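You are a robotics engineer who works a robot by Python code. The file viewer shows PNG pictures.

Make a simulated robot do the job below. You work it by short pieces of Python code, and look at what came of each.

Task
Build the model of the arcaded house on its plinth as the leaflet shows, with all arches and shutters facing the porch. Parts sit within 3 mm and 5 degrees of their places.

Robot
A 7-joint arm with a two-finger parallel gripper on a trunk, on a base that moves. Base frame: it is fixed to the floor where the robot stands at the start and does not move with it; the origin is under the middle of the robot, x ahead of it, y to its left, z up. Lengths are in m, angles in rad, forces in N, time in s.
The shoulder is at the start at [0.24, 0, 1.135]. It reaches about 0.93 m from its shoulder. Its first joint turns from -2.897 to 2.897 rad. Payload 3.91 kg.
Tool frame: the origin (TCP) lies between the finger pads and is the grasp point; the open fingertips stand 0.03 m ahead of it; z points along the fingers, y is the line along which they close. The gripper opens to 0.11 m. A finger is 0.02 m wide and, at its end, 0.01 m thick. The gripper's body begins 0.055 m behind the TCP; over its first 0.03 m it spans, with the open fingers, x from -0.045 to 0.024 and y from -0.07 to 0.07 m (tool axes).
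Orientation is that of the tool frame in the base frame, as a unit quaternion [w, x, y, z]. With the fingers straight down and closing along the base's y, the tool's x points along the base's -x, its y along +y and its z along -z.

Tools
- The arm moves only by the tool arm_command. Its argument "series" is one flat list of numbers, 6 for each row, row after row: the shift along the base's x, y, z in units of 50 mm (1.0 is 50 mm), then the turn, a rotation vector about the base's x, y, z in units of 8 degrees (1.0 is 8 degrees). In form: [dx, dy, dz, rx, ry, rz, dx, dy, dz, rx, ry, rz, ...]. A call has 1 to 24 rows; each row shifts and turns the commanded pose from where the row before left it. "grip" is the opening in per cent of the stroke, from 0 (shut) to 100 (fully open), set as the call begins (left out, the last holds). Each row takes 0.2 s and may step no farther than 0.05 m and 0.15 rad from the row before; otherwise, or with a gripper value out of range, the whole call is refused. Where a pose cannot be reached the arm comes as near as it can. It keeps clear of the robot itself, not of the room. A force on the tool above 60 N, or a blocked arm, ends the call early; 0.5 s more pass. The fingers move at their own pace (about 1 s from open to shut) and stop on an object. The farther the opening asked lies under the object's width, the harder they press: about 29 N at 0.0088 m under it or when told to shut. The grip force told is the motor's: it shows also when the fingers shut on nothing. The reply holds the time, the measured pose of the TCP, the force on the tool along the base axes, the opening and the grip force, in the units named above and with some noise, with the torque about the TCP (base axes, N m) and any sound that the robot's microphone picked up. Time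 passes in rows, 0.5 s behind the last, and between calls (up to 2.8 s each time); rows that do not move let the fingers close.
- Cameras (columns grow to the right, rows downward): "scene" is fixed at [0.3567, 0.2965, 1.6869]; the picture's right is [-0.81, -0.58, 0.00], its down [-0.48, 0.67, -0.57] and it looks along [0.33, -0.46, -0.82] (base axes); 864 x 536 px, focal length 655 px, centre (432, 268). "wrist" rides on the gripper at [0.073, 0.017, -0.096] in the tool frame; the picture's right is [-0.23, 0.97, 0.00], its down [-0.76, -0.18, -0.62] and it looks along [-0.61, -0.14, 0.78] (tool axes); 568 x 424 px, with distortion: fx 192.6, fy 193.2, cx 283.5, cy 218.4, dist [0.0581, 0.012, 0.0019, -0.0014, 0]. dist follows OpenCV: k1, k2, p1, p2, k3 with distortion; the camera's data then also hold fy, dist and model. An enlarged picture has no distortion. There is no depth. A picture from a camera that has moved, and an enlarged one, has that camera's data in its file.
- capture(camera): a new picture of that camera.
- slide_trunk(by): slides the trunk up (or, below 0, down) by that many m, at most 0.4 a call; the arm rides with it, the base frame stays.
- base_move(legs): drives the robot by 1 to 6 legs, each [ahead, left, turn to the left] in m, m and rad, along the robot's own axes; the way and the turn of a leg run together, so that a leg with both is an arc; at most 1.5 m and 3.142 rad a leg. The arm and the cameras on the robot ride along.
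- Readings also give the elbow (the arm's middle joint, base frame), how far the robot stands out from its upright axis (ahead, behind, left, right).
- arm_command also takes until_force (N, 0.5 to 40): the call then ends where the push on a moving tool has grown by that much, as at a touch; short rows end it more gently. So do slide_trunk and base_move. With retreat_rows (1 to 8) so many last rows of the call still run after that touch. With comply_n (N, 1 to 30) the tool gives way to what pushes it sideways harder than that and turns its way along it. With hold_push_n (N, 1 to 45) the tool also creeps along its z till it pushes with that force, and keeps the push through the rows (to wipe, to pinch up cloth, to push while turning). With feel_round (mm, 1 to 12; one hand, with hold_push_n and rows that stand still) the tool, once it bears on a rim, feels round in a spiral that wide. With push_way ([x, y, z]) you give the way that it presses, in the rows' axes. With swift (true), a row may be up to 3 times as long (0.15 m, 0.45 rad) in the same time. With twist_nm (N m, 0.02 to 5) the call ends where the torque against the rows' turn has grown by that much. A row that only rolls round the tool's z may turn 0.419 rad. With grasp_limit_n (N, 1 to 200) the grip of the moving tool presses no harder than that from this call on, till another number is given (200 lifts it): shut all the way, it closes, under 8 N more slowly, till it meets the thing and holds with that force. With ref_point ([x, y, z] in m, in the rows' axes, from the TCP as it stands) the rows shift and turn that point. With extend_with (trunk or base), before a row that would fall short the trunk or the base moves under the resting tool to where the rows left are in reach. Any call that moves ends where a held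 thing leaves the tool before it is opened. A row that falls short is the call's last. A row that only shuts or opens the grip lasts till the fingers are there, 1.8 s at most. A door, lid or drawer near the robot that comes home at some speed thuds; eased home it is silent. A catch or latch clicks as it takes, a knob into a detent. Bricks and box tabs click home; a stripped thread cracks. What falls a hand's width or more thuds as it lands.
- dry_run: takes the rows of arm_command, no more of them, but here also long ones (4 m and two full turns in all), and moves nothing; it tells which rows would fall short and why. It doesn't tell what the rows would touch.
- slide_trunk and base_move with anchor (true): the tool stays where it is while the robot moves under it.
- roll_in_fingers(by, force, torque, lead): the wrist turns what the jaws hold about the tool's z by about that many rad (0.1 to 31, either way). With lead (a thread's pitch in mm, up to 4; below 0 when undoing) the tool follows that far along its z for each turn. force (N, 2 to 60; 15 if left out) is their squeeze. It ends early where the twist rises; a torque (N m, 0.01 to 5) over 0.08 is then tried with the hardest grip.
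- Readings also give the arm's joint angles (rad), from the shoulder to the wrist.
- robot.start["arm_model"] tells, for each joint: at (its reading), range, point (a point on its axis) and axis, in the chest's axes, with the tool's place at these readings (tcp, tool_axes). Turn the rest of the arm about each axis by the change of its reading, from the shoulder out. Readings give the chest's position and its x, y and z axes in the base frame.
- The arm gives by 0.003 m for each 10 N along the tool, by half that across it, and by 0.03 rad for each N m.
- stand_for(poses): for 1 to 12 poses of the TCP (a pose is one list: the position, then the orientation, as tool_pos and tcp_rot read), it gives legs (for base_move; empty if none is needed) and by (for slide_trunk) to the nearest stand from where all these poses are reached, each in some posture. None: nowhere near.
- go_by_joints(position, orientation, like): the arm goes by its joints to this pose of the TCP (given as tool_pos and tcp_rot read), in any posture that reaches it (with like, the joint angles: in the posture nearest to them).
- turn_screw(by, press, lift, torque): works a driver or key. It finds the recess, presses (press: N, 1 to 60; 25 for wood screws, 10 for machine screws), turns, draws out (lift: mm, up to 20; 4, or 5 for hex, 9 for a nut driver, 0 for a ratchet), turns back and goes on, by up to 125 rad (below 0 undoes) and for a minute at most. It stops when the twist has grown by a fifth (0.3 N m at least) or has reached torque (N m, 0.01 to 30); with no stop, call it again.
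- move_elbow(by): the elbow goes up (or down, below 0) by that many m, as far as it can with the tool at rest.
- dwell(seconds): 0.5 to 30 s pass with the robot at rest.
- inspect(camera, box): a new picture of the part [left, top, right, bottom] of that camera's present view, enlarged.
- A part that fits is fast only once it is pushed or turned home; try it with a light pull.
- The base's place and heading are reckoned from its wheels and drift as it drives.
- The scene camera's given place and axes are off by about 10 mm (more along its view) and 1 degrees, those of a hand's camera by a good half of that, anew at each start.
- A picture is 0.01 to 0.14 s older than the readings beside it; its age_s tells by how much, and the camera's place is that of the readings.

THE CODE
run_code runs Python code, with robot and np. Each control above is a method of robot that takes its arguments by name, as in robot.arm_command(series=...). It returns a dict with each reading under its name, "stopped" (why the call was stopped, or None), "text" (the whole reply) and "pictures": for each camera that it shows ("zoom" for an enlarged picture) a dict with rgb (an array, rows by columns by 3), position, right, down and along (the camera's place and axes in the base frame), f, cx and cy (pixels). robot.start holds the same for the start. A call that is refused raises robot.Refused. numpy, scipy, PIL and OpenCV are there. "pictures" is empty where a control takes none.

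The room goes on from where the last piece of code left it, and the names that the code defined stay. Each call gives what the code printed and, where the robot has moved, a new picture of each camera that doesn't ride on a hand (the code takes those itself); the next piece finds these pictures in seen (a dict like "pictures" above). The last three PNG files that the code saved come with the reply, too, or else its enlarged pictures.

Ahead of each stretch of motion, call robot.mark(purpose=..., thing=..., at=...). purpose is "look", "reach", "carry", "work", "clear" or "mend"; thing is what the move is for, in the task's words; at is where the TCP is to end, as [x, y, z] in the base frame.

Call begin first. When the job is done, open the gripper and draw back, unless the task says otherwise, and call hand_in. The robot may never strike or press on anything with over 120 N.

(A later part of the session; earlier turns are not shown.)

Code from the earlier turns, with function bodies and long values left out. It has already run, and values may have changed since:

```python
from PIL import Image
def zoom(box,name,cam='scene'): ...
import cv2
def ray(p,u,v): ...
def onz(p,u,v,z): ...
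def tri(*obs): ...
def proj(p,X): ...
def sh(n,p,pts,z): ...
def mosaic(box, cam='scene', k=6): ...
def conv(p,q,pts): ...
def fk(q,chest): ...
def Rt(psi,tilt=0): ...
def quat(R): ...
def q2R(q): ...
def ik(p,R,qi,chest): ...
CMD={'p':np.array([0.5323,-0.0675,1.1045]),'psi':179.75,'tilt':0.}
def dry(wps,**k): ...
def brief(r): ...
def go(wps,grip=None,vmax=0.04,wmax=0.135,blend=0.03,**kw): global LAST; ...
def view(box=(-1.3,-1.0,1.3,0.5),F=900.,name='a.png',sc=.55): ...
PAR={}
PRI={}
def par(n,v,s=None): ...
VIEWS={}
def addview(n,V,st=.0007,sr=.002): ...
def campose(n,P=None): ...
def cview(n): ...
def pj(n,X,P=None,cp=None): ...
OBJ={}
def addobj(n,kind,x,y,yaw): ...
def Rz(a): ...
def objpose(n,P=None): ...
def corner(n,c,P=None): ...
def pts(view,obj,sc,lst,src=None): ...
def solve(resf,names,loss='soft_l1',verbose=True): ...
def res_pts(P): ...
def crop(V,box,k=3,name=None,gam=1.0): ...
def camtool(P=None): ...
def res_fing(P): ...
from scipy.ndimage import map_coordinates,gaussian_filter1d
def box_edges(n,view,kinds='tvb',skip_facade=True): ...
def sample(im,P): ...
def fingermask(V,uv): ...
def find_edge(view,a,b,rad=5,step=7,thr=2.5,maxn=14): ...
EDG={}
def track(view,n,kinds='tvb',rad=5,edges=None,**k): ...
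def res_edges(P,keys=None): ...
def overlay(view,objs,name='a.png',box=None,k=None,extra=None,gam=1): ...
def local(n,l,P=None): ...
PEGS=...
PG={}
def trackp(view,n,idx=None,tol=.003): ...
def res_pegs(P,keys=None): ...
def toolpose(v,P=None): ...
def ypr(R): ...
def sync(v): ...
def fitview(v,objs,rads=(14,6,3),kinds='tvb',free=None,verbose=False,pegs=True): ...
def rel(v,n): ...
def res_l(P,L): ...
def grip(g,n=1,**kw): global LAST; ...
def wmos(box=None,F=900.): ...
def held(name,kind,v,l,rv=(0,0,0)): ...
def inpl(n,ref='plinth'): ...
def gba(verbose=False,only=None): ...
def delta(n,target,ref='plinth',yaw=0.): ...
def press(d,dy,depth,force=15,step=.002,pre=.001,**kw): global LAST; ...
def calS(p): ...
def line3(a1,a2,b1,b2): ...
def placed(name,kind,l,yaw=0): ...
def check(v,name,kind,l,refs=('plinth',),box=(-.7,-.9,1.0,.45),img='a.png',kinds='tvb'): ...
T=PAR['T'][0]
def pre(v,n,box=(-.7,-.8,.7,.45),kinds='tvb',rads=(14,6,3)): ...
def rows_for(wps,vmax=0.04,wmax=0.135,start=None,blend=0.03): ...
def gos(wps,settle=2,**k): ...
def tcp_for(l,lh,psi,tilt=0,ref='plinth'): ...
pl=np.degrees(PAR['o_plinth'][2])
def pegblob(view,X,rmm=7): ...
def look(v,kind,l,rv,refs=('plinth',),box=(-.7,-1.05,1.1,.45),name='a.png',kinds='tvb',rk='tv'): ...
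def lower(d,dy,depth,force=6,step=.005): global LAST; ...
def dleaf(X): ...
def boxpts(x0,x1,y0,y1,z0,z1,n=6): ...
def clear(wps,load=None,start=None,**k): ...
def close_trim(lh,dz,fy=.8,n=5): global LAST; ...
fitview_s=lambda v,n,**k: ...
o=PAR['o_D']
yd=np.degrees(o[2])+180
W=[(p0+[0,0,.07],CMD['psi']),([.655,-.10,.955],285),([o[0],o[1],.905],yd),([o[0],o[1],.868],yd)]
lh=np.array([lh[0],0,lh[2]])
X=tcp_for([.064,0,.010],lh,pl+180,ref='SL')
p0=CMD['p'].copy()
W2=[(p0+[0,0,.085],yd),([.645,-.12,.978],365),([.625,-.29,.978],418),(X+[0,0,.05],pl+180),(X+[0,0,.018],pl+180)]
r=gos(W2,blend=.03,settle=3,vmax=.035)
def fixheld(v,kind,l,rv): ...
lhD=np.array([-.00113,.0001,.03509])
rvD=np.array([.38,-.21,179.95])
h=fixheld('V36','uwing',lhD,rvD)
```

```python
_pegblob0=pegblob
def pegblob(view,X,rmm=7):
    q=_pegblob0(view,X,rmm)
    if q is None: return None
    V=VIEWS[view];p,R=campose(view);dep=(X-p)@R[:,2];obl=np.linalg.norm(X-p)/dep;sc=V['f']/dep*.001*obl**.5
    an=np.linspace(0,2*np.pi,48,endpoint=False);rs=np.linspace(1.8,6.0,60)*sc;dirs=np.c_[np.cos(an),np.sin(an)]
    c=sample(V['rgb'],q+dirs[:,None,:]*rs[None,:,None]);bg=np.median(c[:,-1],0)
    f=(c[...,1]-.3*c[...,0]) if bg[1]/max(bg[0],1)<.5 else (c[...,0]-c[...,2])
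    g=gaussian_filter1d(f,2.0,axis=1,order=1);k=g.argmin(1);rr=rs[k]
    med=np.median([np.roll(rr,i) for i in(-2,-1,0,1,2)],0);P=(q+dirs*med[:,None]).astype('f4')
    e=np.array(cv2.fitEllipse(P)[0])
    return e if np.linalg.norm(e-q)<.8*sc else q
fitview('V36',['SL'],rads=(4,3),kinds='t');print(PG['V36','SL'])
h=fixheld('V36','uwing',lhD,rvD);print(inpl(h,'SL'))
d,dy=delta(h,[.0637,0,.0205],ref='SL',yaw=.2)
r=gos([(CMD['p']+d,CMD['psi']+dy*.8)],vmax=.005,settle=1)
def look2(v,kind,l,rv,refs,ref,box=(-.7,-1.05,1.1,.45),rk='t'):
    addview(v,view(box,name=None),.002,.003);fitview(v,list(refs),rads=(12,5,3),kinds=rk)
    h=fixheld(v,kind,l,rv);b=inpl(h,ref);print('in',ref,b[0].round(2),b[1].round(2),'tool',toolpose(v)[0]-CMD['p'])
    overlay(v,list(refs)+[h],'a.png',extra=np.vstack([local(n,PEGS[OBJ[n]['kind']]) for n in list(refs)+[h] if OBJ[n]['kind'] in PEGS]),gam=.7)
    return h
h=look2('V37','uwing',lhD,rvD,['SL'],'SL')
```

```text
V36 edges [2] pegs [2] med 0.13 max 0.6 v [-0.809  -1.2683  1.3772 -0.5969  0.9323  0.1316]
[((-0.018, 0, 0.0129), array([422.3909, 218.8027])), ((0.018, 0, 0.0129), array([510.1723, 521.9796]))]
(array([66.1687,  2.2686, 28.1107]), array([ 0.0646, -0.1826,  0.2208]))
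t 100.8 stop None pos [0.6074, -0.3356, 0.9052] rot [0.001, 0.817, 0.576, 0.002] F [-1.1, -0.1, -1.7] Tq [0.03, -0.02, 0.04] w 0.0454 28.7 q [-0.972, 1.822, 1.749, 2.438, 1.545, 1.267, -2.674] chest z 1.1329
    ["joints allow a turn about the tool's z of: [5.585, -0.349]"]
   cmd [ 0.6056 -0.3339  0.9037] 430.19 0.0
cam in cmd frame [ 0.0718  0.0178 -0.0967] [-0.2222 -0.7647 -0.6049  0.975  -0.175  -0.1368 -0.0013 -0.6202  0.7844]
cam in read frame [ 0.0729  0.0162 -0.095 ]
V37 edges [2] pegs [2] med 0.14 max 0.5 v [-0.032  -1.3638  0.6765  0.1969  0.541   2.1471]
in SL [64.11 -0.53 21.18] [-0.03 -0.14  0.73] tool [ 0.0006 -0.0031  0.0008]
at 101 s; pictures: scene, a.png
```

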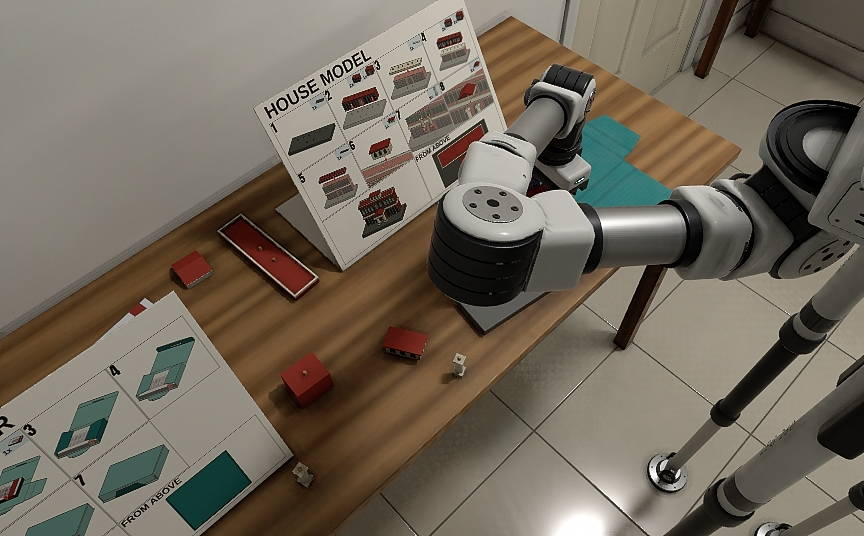

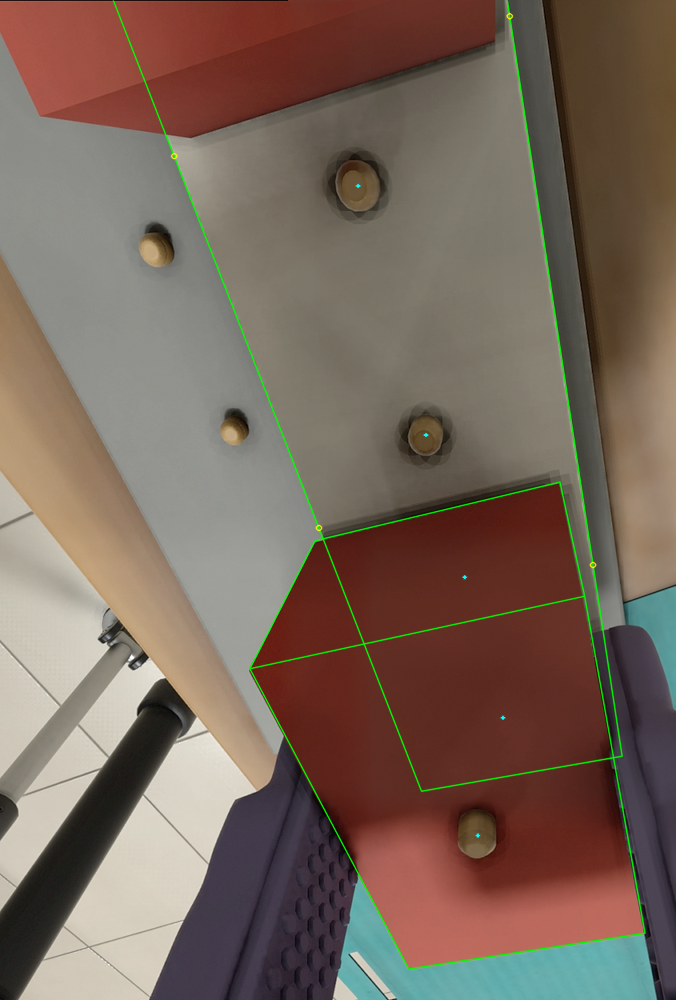

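```python
d,dy=delta('hV37',[.0637,0,.010],ref='SL',yaw=.2)
robot.mark(purpose='work',thing='second upper shuttered wing',at=(CMD['p']+d).tolist())
r=press(d*[.8,.8,1],dy*.6,-d[2]+.0035,force=14,pre=.001)
h=look2('V38','uwing',lhD,rvD,['SL'],'SL')
```

```text
t 103.2 stop None pos [0.6085, -0.3349, 0.893] rot [-0.001, 0.819, 0.574, 0.003] F [0.1, 0.3, 11.2] Tq [0.14, 0.11, 0.02] w 0.0454 28.9 q [-0.958, 1.806, 1.784, 2.429, 1.578, 1.257, -2.674] chest z 1.1339
    ['mean force: [-0.06, 0.28, 11.93]', "joints allow a turn about the tool's z of: [5.585, -0.349]"]
   cmd [ 0.6061 -0.3338  0.889 ]
cam in cmd frame [ 0.0714  0.0198 -0.1001] [-0.2235 -0.7643 -0.605   0.9747 -0.1749 -0.1392  0.0005 -0.6208  0.784 ]
cam in read frame [ 0.0722  0.0176 -0.0956]
V38 edges [2] pegs [2] med 0.08 max 0.3 v [-1.3738 -0.9152  1.1377  0.3574  0.6799  0.9661]
in SL [64.19 -0.   10.39] [-0.15 -0.15  0.27] tool [ 0.0006 -0.0035  0.0047]
at 103 s; pictures: scene, a.png
```

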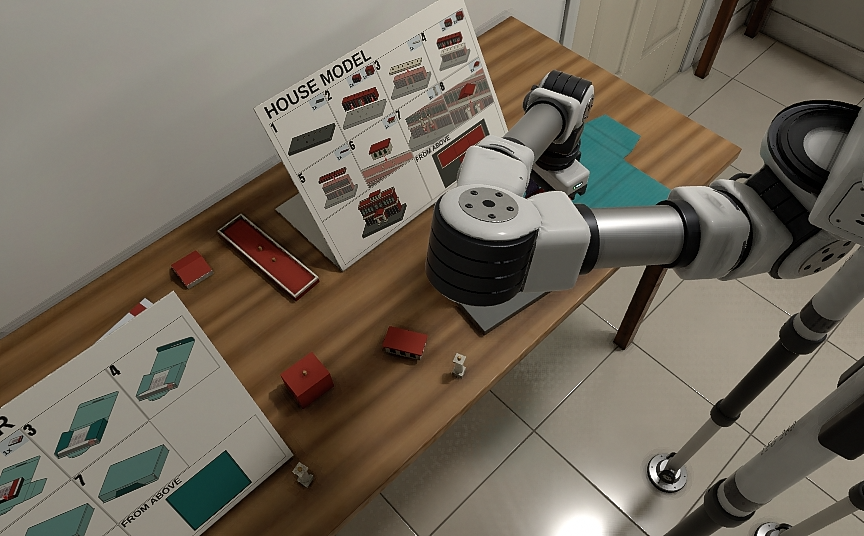

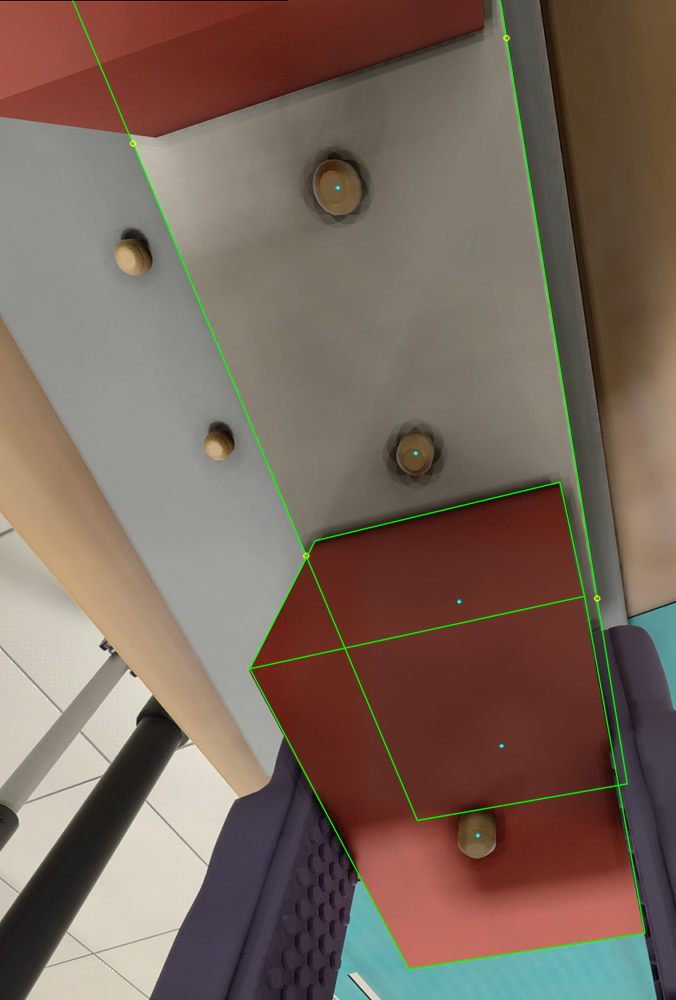

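```python
robot.mark(purpose='clear',thing='second upper shuttered wing',at=(CMD['p']+[0,0,.06]).tolist())
r=grip(66)
placed('U_r','uwing',[.0653,.0265,.071])
CMD['p']+=[.0005,-.002,.001]
o=PAR['o_C'];yc=np.degrees(o[2])+180;p0=CMD['p'].copy()
W=[(p0+[0,0,.075],CMD['psi']),([.665,-.16,.96],345),([o[0]-.012,o[1]-.025,.90],yc+3),([o[0],o[1],.868],yc)]
X=local('SL',[0,0,.045]);W2=[([o[0]-.003,o[1]-.006,.88],yc),([.68,-.06,.965],300),([.64,-.20,.985],390),(X+[0,0,.09],pl+180),(X+[0,0,.06],pl+180)]
clear(W+[([o[0],o[1],.822],yc)]);clear(W2,start=dict(p=np.array([o[0],o[1],.822]),psi=yc,tilt=0));dry(W+[([o[0],o[1],.822],yc)]+W2)
```

```text
t 104.4 stop None pos [0.6086, -0.3348, 0.8931] rot [-0.001, 0.819, 0.574, 0.002] F [0.3, 1.0, -0.4] Tq [-0.02, -0.01, 0.0] w 0.0724 0.0 q [-0.96, 1.808, 1.782, 2.433, 1.578, 1.257, -2.676] chest z 1.1329
    ['mean force: [-0.08, -0.08, 0.1]', "joints allow a turn about the tool's z of: [5.585, -0.349]"]
rows 27 min clear hand,wrist,forearm,load [0.019 0.035 0.05  1.   ] at [27 27 27  0] reach 0.314 0.587
rows 26 min clear hand,wrist,forearm,load [0.019 0.035 0.05  1.   ] at [0 0 0 0] reach 0.33 0.587
every row is in reach
at 104 s; pictures: scene
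```

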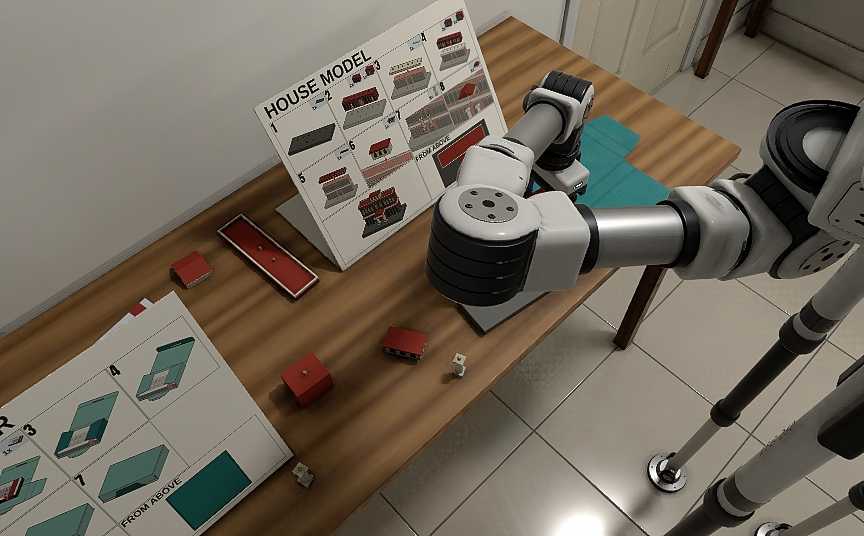

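```python
robot.mark(purpose='reach',thing='upper middle block',at=[o[0],o[1],T+.035])
W=[(p0+[0,0,.075],CMD['psi']),([.665,-.16,.96],350),([o[0]-.008,o[1]-.018,.895],yc+8),([o[0],o[1],.868],yc)]
print(len(rows_for(W,vmax=.04,wmax=.149)[0]))
r=gos(W,settle=0,blend=.03,vmax=.04,wmax=.149)
lh,rvh=pre('V39','C')
print(toolpose('V39')[0]-CMD['p'])
addview('S3',mosaic([425,165,610,340]));Image.fromarray(VIEWS['S3']['rgb']).save('b.png')
```

```text
24
t 109.7 stop None pos [0.7592, 0.0877, 0.8676] rot [-0.005, -0.612, 0.791, -0.001] F [0.3, 0.4, -0.2] Tq [-0.02, 0.01, 0.08] w 0.0724 0.0 q [-1.386, 1.553, 1.707, 1.45, 1.566, 1.442, 1.758] chest z 1.1332
    ["joints allow a turn about the tool's z of: [1.222, -4.712]"]
   cmd [0.7559 0.0854 0.868 ] 255.08 0.0
cam in cmd frame [ 0.0693  0.0138 -0.0956] [-0.222  -0.7672 -0.6018  0.975  -0.1759 -0.1355 -0.0018 -0.6168  0.7872]
cam in read frame [ 0.0731  0.0173 -0.0953]
V39 edges [5] pegs [1] med 0.12 max 0.4 v [-1.2288  0.4251  0.6456  0.3646  1.2859 -0.7444]
in hand [ 3.04  1.05 80.01] [  0.56  -0.43 179.76]
[ 0.0023  0.0031 -0.0007]
at 110 s; pictures: scene, a.png, b.png
```

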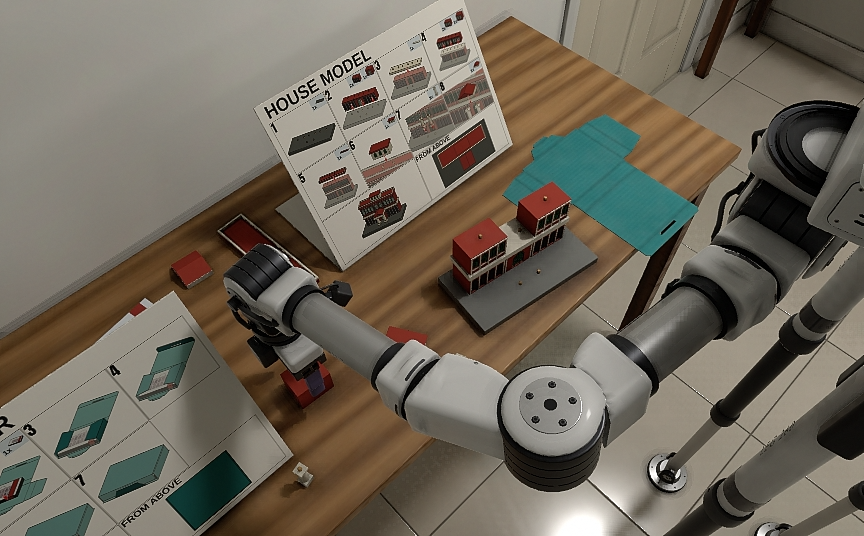

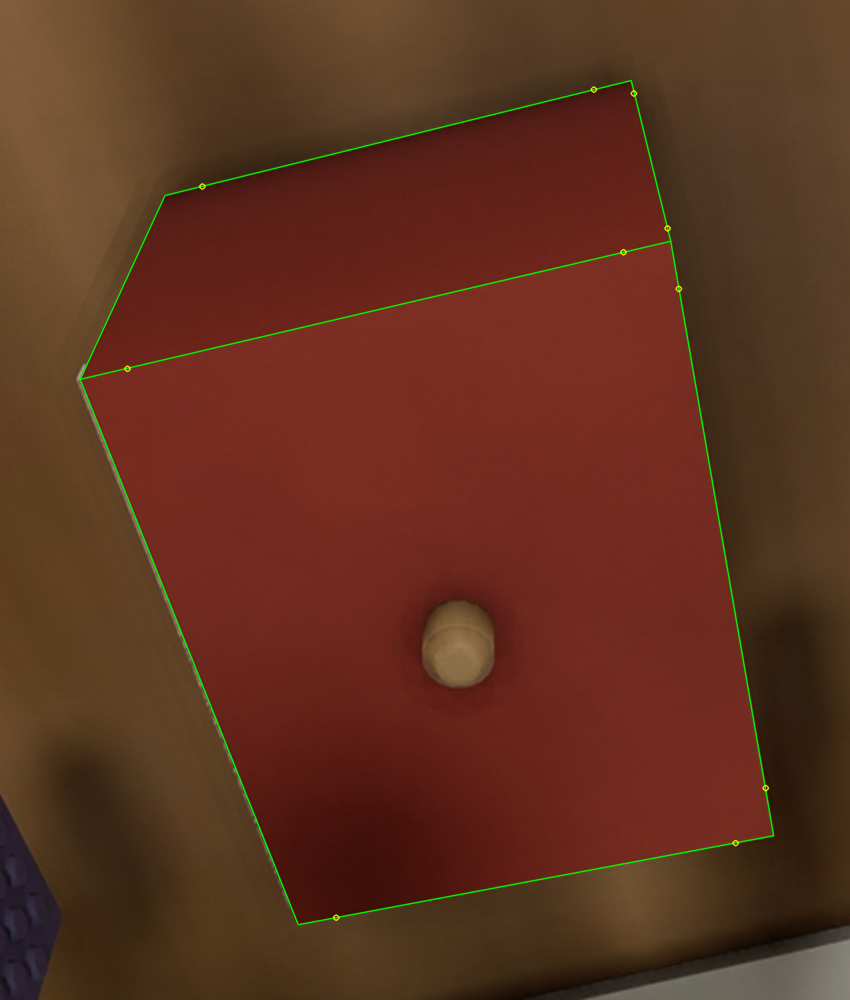

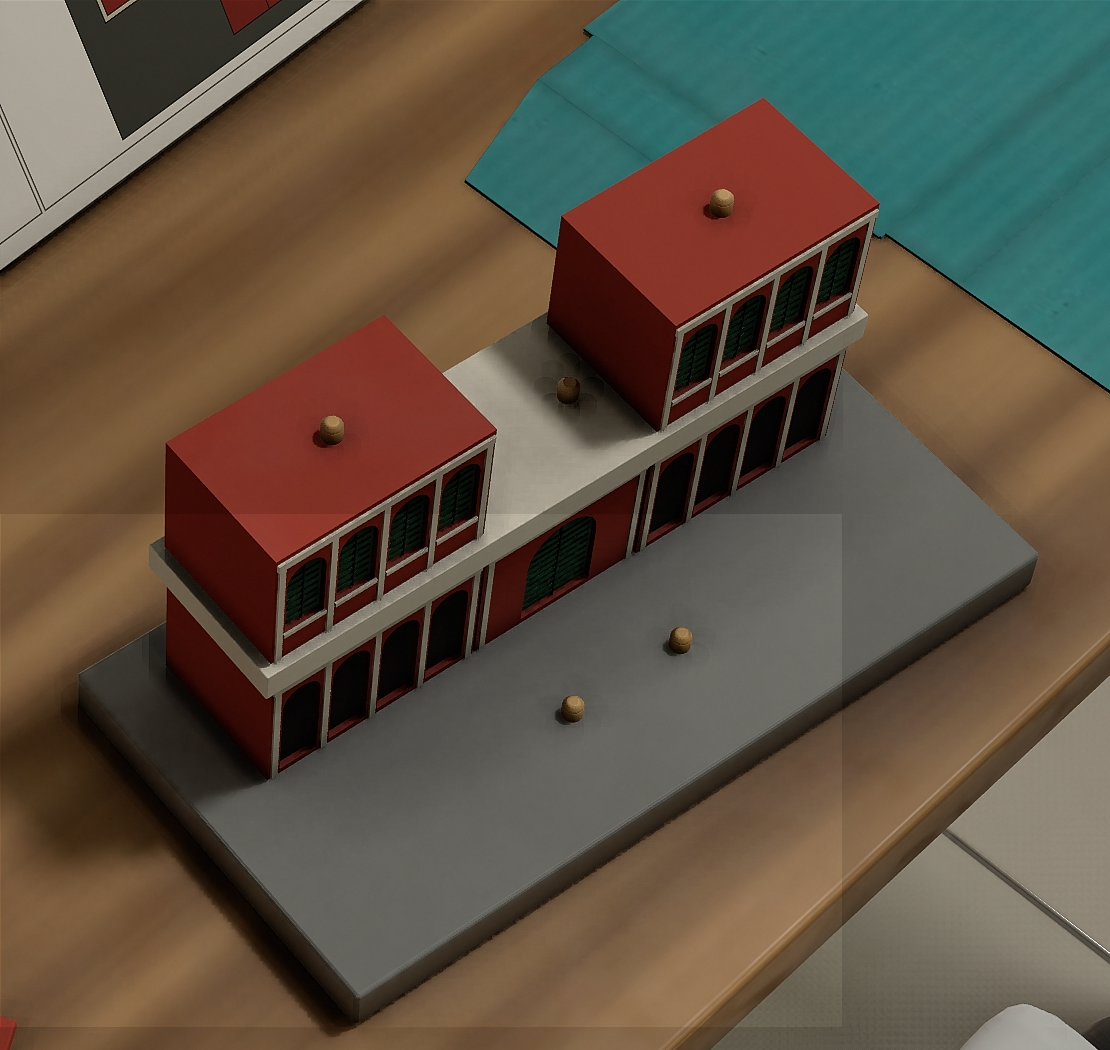

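```python
for n in('U_l','U_r'):
    PRI['o_'+n]=(PRI['o_'+n][0],np.array([.003,.003,.0002,.03,.002,.002]));fitview_s('S3',n,kinds='tv');print(n,inpl(n),inpl(n,'SL'))
fitview_s('S3','pl2');print('plinth moved',inpl('pl2'))
CMD['p']+=[.0012,.0018,0]
r=go([([o[0],o[1],T+.035],yc)],vmax=.02)
lh,rvh=pre('V40','C',box=(-.6,-.7,.6,.45))
assert abs(lh[1])<.005 and abs(lh[0])<.004
r=close_trim(lh,0,fy=.5);assert .04<r['gripper_width']<.05
def inhand(v,kind,l,rv,kinds='tvb',box=(-.6,-.7,.6,.45)):
    addview(v,view(box,name=None),.001,.002);held('h'+v,kind,v,l,rv);fitview(v,['h'+v],free=['o_h'+v],kinds=kinds,rads=(10,5,3));a=rel(v,'h'+v);print('held',(a[0]*1000).round(2),a[1].round(2));return a
lhC,rvC=inhand('V41','mid2',[lh[0],0,lh[2]],rvh)
X=tcp_for([0,0,.010],lhC,pl+180,ref='SL')
robot.mark(purpose='carry',thing='upper middle block',at=X.tolist())
p0=CMD['p'].copy()
W2=[(p0+[-.003,-.006,.05],yc),([.68,-.06,.965],310),([.645,-.19,.985],390),(X+[0,0,.085],pl+180),(X+[0,0,.062],pl+180)]
r=gos(W2,blend=.03,settle=3,vmax=.04,wmax=.149)
h=look2('V42','mid2',lhC,rvC,['U_l','SL'],'SL')
```

```text
U_l (array([-63.3742,  28.2705,  71.0036]), array([-0.0154, -0.0359, -0.1057])) (array([-64.6174,   0.8487,  10.0537]), array([ 0.013 , -0.0618,  0.2947]))
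U_r (array([64.8828, 26.8186, 71.0103]), array([-0.0008, -0.028 , -0.1412])) (array([63.6466,  0.2933, 10.1178]), array([ 0.0276, -0.0538,  0.2593]))
plinth moved (array([ 0.2274, -0.4483,  0.    ]), array([ 0.   ,  0.   , -0.041]))
t 111.0 stop None pos [0.756, 0.0853, 0.8236] rot [-0.004, -0.612, 0.791, -0.001] F [-0.6, -0.1, -0.3] Tq [0.01, 0.0, -0.03] w 0.0724 0.1 q [-1.381, 1.497, 1.759, 1.438, 1.614, 1.382, 1.752] chest z 1.1332
    ["joints allow a turn about the tool's z of: [1.222, -4.712]"]
   cmd [0.7559 0.0854 0.8223] 255.08 0.0
cam in cmd frame [ 0.0731  0.0159 -0.0973] [-0.2207 -0.7662 -0.6036  0.9753 -0.1758 -0.1335 -0.0039 -0.6182  0.7861]
cam in read frame [ 0.0736  0.0168 -0.0954]
V40 edges [5] pegs [1] med 0.14 max 4.4 v [-0.5136  1.2629  0.0448 -0.442   0.6598 -0.3813]
in hand [ 0.78 -0.6  35.48] [  0.43  -0.5  179.66]
t 112.8 stop None pos [0.7566, 0.0848, 0.8209] rot [-0.003, -0.611, 0.792, -0.001] F [0.3, -1.3, -0.5] Tq [-0.04, -0.04, 0.01] w 0.0453 28.8 q [-1.381, 1.496, 1.759, 1.436, 1.614, 1.379, 1.756] chest z 1.1332
    ['mean force: [0.37, -0.36, -0.17]', "joints allow a turn about the tool's z of: [1.222, -4.712]"]
cam in cmd frame [ 0.0739  0.0157 -0.0955] [-0.2229 -0.7658 -0.603   0.9749 -0.1776 -0.1348 -0.0039 -0.6179  0.7862]
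cam in read frame [ 0.074   0.0167 -0.0964]
V41 edges [5] pegs [1] med 0.74 max 1.9 v [0. 0. 0. 0. 0. 0.]
held [-0.22 -0.21 34.49] [  0.56  -0.18 179.8 ]
t 118.8 stop None pos [0.6295, -0.2777, 0.9529] rot [0.0, 0.818, 0.575, 0.001] F [-0.2, 0.6, -0.5] Tq [-0.03, 0.01, 0.02] w 0.0453 28.8 q [-1.175, 1.881, 1.607, 2.389, 1.382, 1.323, -2.417] chest z 1.133
    ['mean force: [0.06, 0.01, -0.65]', "joints allow a turn about the tool's z of: [5.411, -0.524]"]
   cmd [ 0.6289 -0.2779  0.9547] 430.21 0.0
cam in cmd frame [ 0.0715  0.0169 -0.0948] [-0.2274 -0.764  -0.6039  0.9737 -0.1785 -0.1409 -0.0001 -0.6202  0.7845]
cam in read frame [ 0.0712  0.0165 -0.0965]
V42 edges [3, 2] pegs [1, 0] med 0.74 max 2.9 v [-0.7898  1.0021  0.9855 -2.1474 -4.7616  1.9744]
in SL [ 0.89 -0.58 71.09] [ 0.26 -0.26  0.28] tool [-0.0011 -0.0007 -0.0009]
at 119 s; pictures: scene, a.png
```

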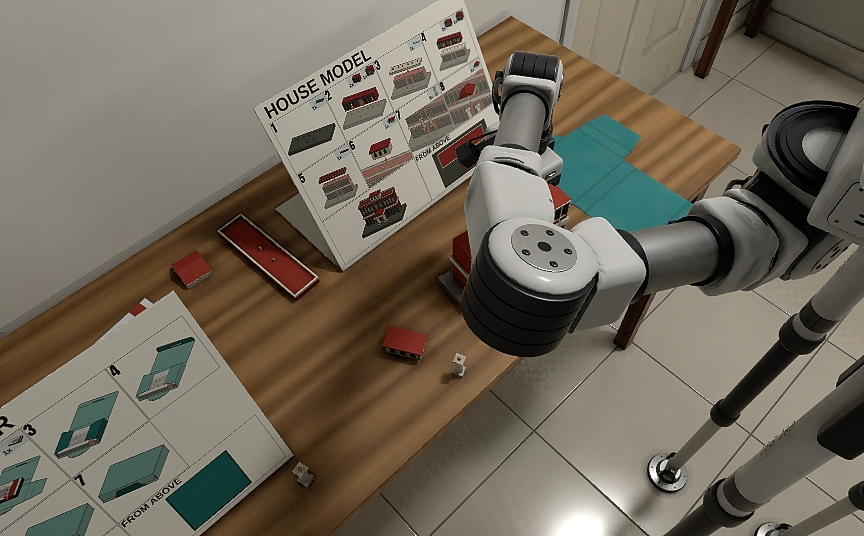

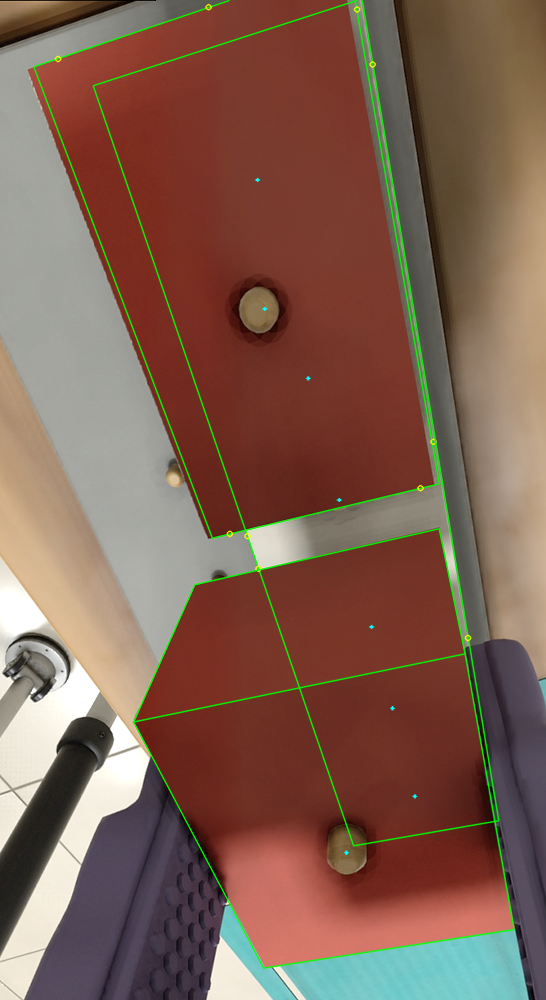

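```python
def chroma_view(v):
    k=v+'_c';V=dict(VIEWS[v])
    if k not in CV:
        im=cv2.GaussianBlur(V['rgb'].astype('f4'),(0,0),.7);r=(im[...,0]-im[...,1])/(im[...,0]+im[...,1]+8)
        g=np.clip((r-.12)/.3,0,1)*200+20;g=np.where(im.sum(-1)<3,0,g);CV[k]=np.dstack([g,g,g*.9]).astype('u1')
    V['rgb']=CV[k];return V
CV={}
REDK=('wing','uwing','mid','mid2','dormer')
def track(view,n,kinds='tvb',rad=5,edges=None,**k):
    out=[];kind=OBJ[n]['kind'];red=kind in REDK
    t,R=objpose(n);p,Rc_=campose(view);d=PAR['d_'+kind];c=R.T@(p-t)
    vis=lambda ax,s:c[ax]*s>d[ax]/2+.002
    for c0,c1 in edges or box_edges(n,view,kinds,skip_facade=(not red) or c[1]<-d[1]/2+.004):
        X=corner(n,[c0,c1])
        if ((X-p)@Rc_[:,2]).min()<.02: continue
        a,b=pj(view,X);faces=[(ax,c0[ax]) for ax in(0,1) if c0[ax]==c1[ax]]
        nv=sum(vis(*f) for f in faces)+(c0[2]==c1[2]==1)
        if red and nv<2:
            VIEWS['_t']=chroma_view(view);q=find_edge('_t',a,b,rad,thr=14);del VIEWS['_t']
        else: q=find_edge(view,a,b,rad,**k)
        if q is not None: out.append((c0,c1,q,1.2 if c0[2]==c1[2]==0 else .6))
    EDG[view,n]=out;return len(out)
lhC,rvC=np.array([.0005,-.0001,.035]),np.array([.4,-.4,179.8])
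for v in('V41','V42'):
    if v=='V42':
        PAR['v_V42']=np.zeros(6);fitview(v,['U_l'],rads=(12,5,3),kinds='t');print(res_edges(PAR,[(v,'U_l')]),res_pegs(PAR,[(v,'U_l')]))
    held('h'+v,'mid2',v,lhC,rvC);fitview(v,['h'+v],free=['o_h'+v],rads=(10,5,3));print(rel(v,'h'+v))
print(inpl('hV42','SL'))
overlay('V41',['hV41'],'a.png',gam=.6,extra=local('hV41',PEGS['mid2']));overlay('V42',['U_l','hV42'],'b.png',gam=.6,extra=np.r_[local('U_l',PEGS['mid2']),local('plinth',PEGS['plinth'][6:])]);
```

```text
V41 edges [7] pegs [1] med 0.66 max 4.0 v [0. 0. 0. 0. 0. 0.]
(array([-0.0001, -0.0001,  0.0344]), array([  0.4423,  -0.005 , 179.9753]))
V42 edges [4] pegs [1] med 0.39 max 1.1 v [ 0.9908  0.2766  1.0958 -0.0667  0.8239  0.2115]
[-1.0737  0.6899 -0.2332  0.1696  0.6129 -0.4482  0.3283 -0.0985] [-0.1909  0.0911]
V42 edges [7] pegs [1] med 0.33 max 3.7 v [ 0.9908  0.2766  1.0958 -0.0667  0.8239  0.2115]
(array([-0.0003, -0.    ,  0.0348]), array([  -0.47  ,   -0.3791, -179.7229]))
(array([ 0.9907,  0.6113, 71.0147]), array([ 0.2732, -0.1987,  0.6566]))
at 119 s; pictures: a.png, b.png
```

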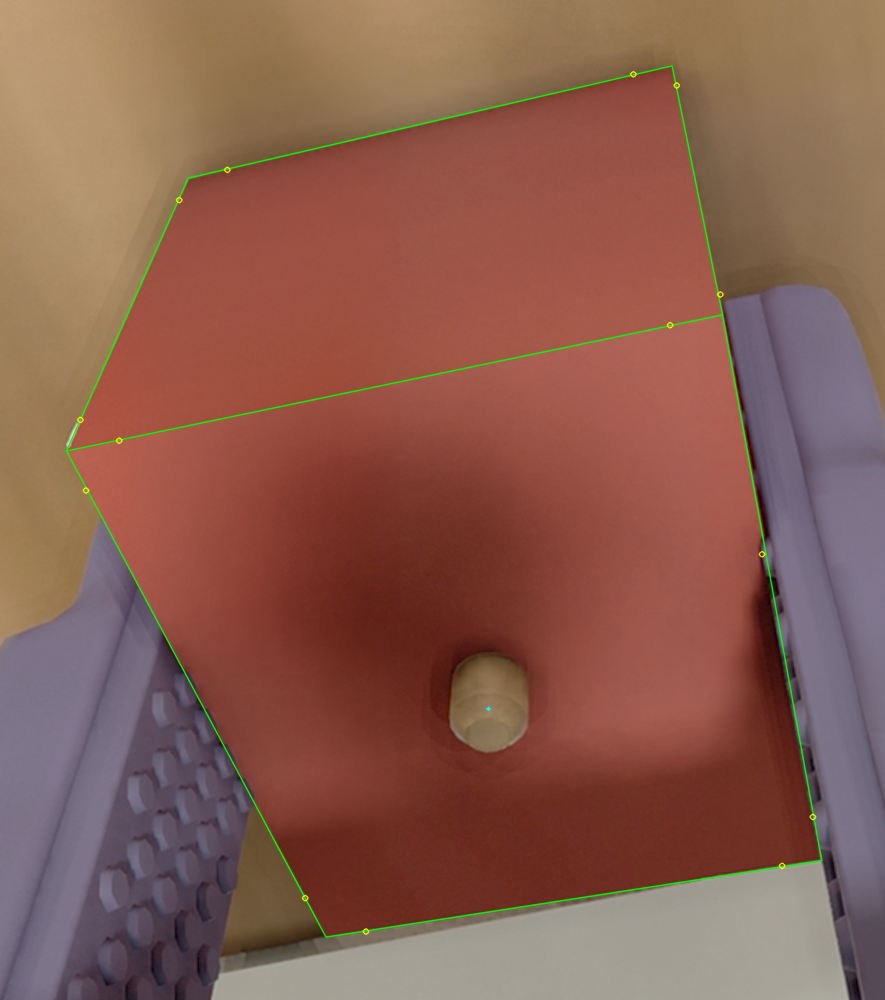

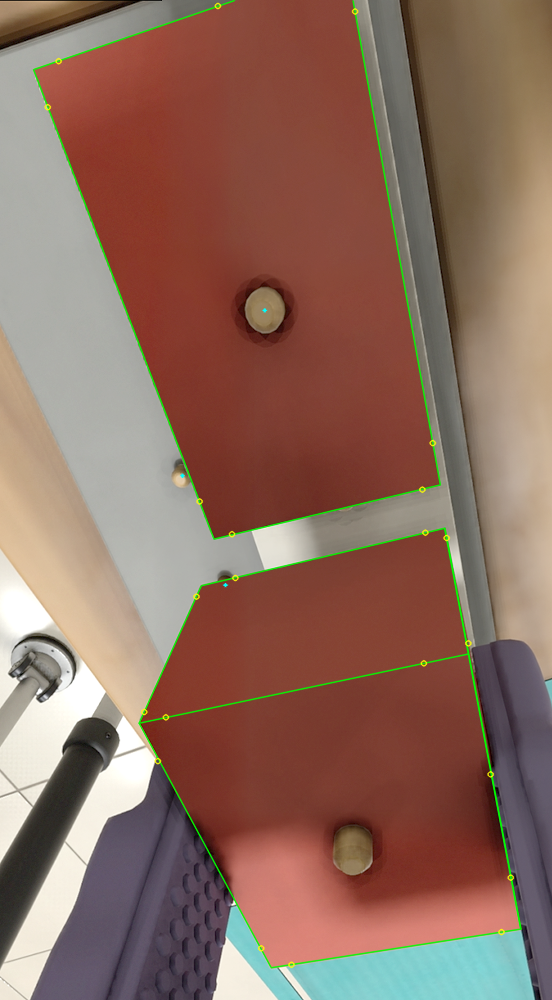

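```python
for it in range(2):
    for v in('V36','V37','V38'): track(v,'U_l','tv',rad=10 if it==0 else 4)
    keys=[(v,'U_l') for v in('V36','V37','V38')]
    solve(lambda P:res_edges(P,keys),['o_U_l'],loss='cauchy',verbose=False)
print([len(EDG[k]) for k in keys],res_edges(PAR,keys).round(1),inpl('U_l','SL'))
overlay('V37',['U_l','SL'],'a.png',box=[0,0,900,500],gam=.7)
fitview('V42',['U_l'],rads=(10,5,3),kinds='t');lhC,rvC=np.array([-.0002,-.00005,.0346]),np.array([.44,.2,180.05])
h=fixheld('V42','mid2',lhC,rvC);print(inpl(h,'SL'));overlay('V42',['U_l','SL',h],'b.png',gam=.6,extra=np.r_[local('U_l',PEGS['mid2']),local('plinth',PEGS['plinth'][6:])]);
```

```text
[2, 2, 1] [-0.4  0.4  0.4 -0.4  0.  -0.  -0.2 -1.1  0.3  0.8] (array([-63.8221,   0.3251,  10.0502]), array([ 0.0207, -0.0081,  0.3718]))
V42 edges [4] pegs [1] med 0.35 max 1.1 v [ 0.2289 -0.3139  1.0847  0.0192  0.9983  1.3255]
(array([ 1.7344,  0.1363, 71.1785]), array([ 0.1475, -0.1781,  0.495 ]))
at 119 s; pictures: a.png, b.png
```

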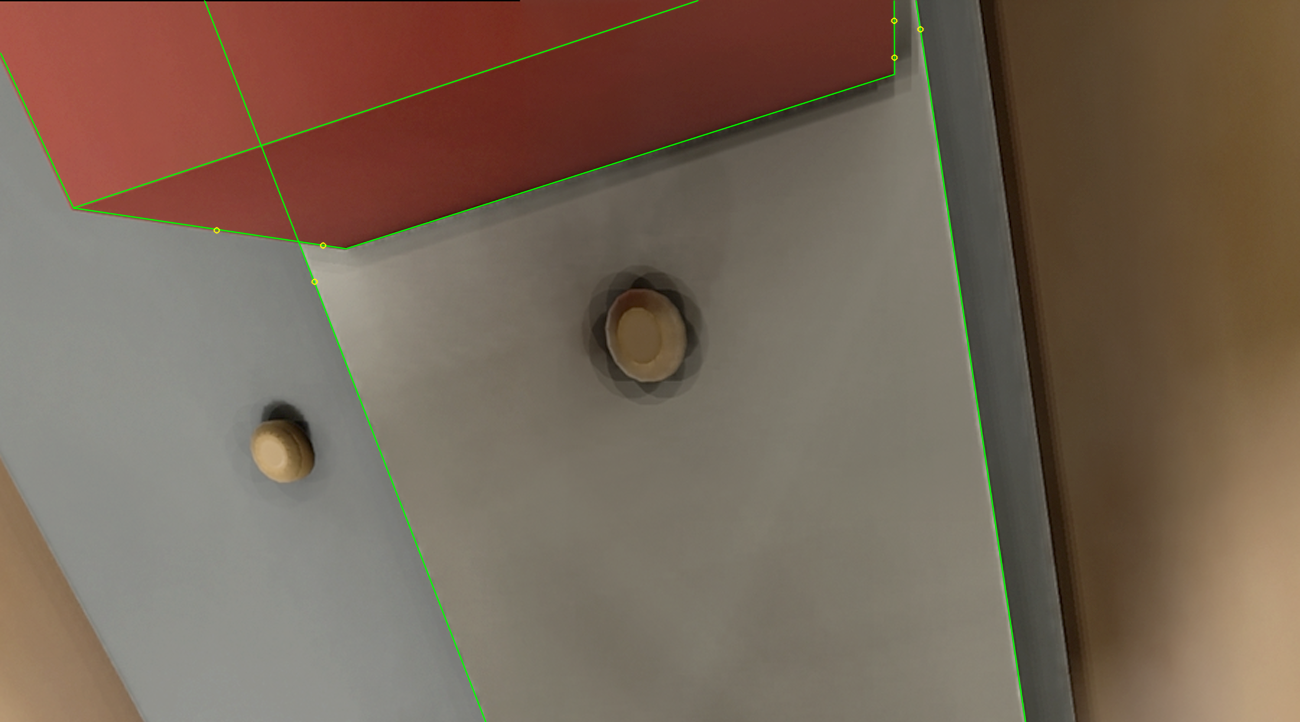

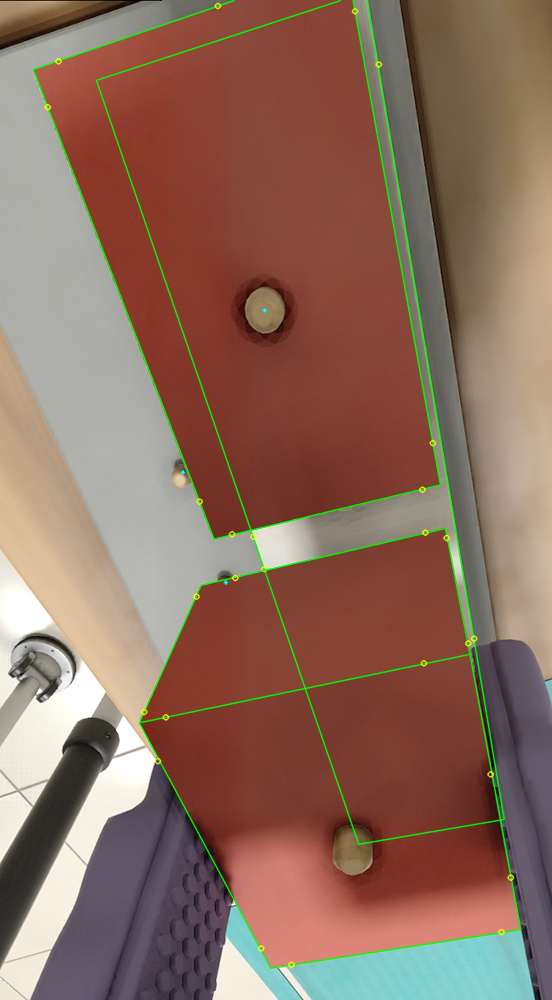

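```python
d,dy=delta('hV42',[.0001,0,.0595],ref='SL',yaw=.2)
r=gos([(CMD['p']+d,CMD['psi']+dy*.7)],vmax=.007,settle=1)
h=look2('V43','mid2',lhC,rvC,['U_l'],'SL')
```

```text
t 119.9 stop None pos [0.6274, -0.2776, 0.9427] rot [0.0, 0.818, 0.575, 0.001] F [0.0, -0.1, -0.4] Tq [-0.03, 0.01, -0.02] w 0.0453 28.9 q [-1.169, 1.871, 1.641, 2.395, 1.415, 1.309, -2.424] chest z 1.133
    ["joints allow a turn about the tool's z of: [5.411, -0.524]"]
   cmd [ 0.6293 -0.2763  0.9431] 430.0 0.0
cam in cmd frame [ 0.0711  0.0173 -0.0946] [-0.2251 -0.7643 -0.6043  0.9743 -0.177  -0.1391 -0.0006 -0.6201  0.7845]
cam in read frame [ 0.0731  0.019  -0.0949]
V43 edges [4] pegs [1] med 0.36 max 1.0 v [-1.2497 -0.3518  1.5348  0.0991  1.5287  2.5445]
in SL [ 1.06 -0.73 59.84] [ 0.15 -0.19  0.5 ] tool [-0.0016 -0.0024 -0.0004]
at 120 s; pictures: scene, a.png
```

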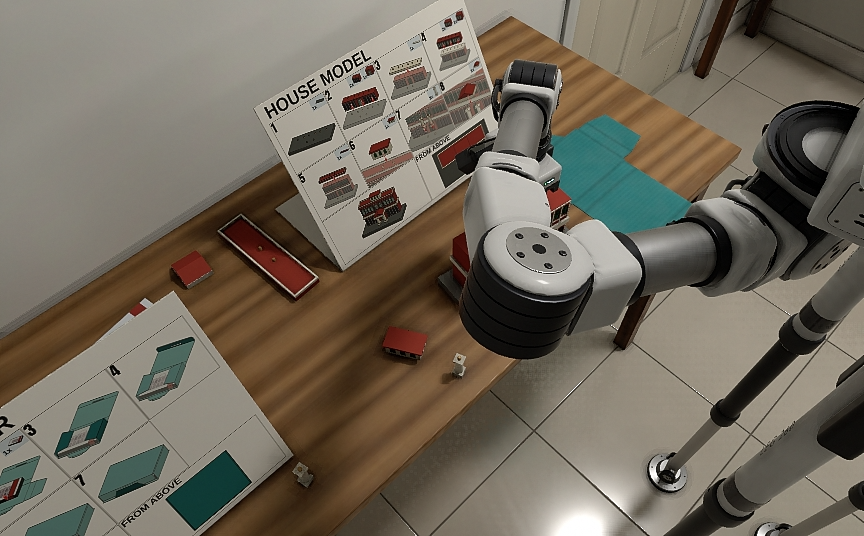

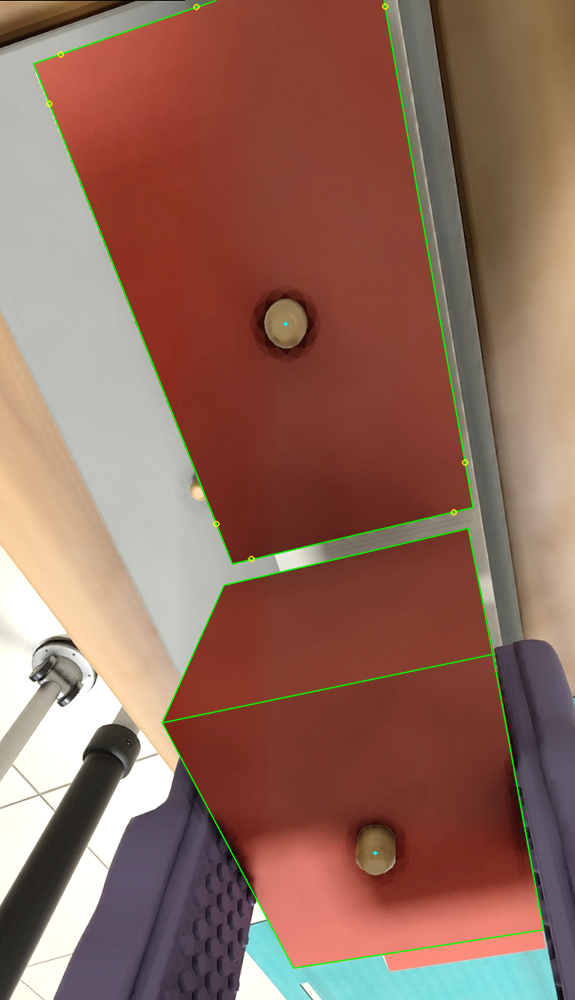

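```python
d,dy=delta('hV43',[-.0001,.0003,.020],ref='SL',yaw=.2)
r=lower(d,dy*.7,-d[2],force=5)
h=look2('V44','mid2',lhC,rvC,['U_l'],'SL')
```

```text
t 122.3 stop None pos [0.6318, -0.2783, 0.9018] rot [0.0, 0.818, 0.575, 0.001] F [-0.7, -0.5, 0.0] Tq [0.01, 0.0, 0.0] w 0.0453 28.2 q [-1.131, 1.824, 1.758, 2.384, 1.531, 1.262, -2.452] chest z 1.1331
    ["joints allow a turn about the tool's z of: [5.411, -0.524]"]
cam in cmd frame [ 0.0699  0.0176 -0.0954] [-0.2204 -0.7645 -0.6058  0.9754 -0.1732 -0.1361 -0.0009 -0.6209  0.7838]
cam in read frame [ 0.0722  0.0162 -0.0967]
V44 edges [3] pegs [1] med 0.34 max 1.2 v [-0.1123 -0.3529  0.3181  1.2815  1.2153 -1.8956]
in SL [ 0.7   1.63 19.52] [ 0.14 -0.18  0.31] tool [-0.0007 -0.0036 -0.0008]
at 122 s; pictures: scene, a.png
```

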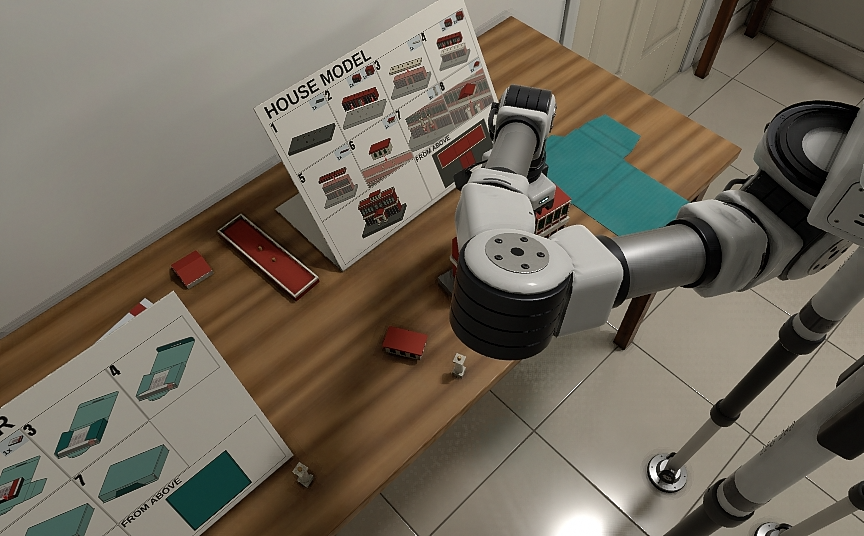

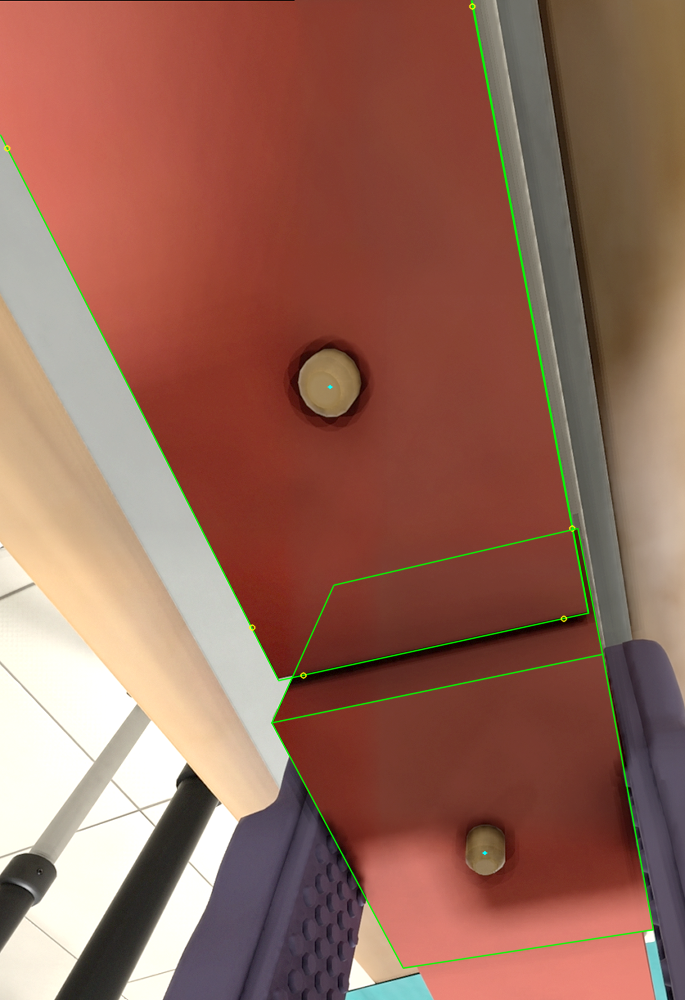

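```python
d,dy=delta('hV44',[-.0001,.0001,.010],ref='SL',yaw=.2);print(d)
robot.mark(purpose='work',thing='upper middle block',at=(CMD['p']+d).tolist())
r=press(d,0,-d[2]+.0035,force=14,pre=.0005)
h=look2('V45','mid2',lhC,rvC,['U_l'],'SL')
```

```text
[-0.0012  0.0013 -0.0095]
t 124.9 stop None pos [0.6297, -0.2754, 0.8924] rot [-0.001, 0.819, 0.573, 0.004] F [-0.8, -1.2, 8.1] Tq [0.19, 0.1, 0.06] w 0.0453 29.4 q [-1.133, 1.813, 1.787, 2.388, 1.564, 1.25, -2.452] chest z 1.1332
    ['mean force: [-0.44, -1.1, 8.18]', "joints allow a turn about the tool's z of: [5.411, -0.524]"]
   cmd [ 0.6295 -0.2743  0.8902]
cam in cmd frame [ 0.0709  0.0171 -0.0991] [-0.2255 -0.7658 -0.6024  0.9743 -0.1783 -0.1379 -0.0018 -0.6179  0.7862]
cam in read frame [ 0.0726  0.017  -0.0963]
V45 edges [2] pegs [1] med 0.27 max 0.4 v [-0.9493 -1.8138  0.3681 -1.7331  0.0237 -0.9602]
in SL [ 0.34 -0.5  10.12] [ 0.36 -0.12  0.07] tool [-0.0015 -0.0038  0.0028]
at 125 s; pictures: scene, a.png
```

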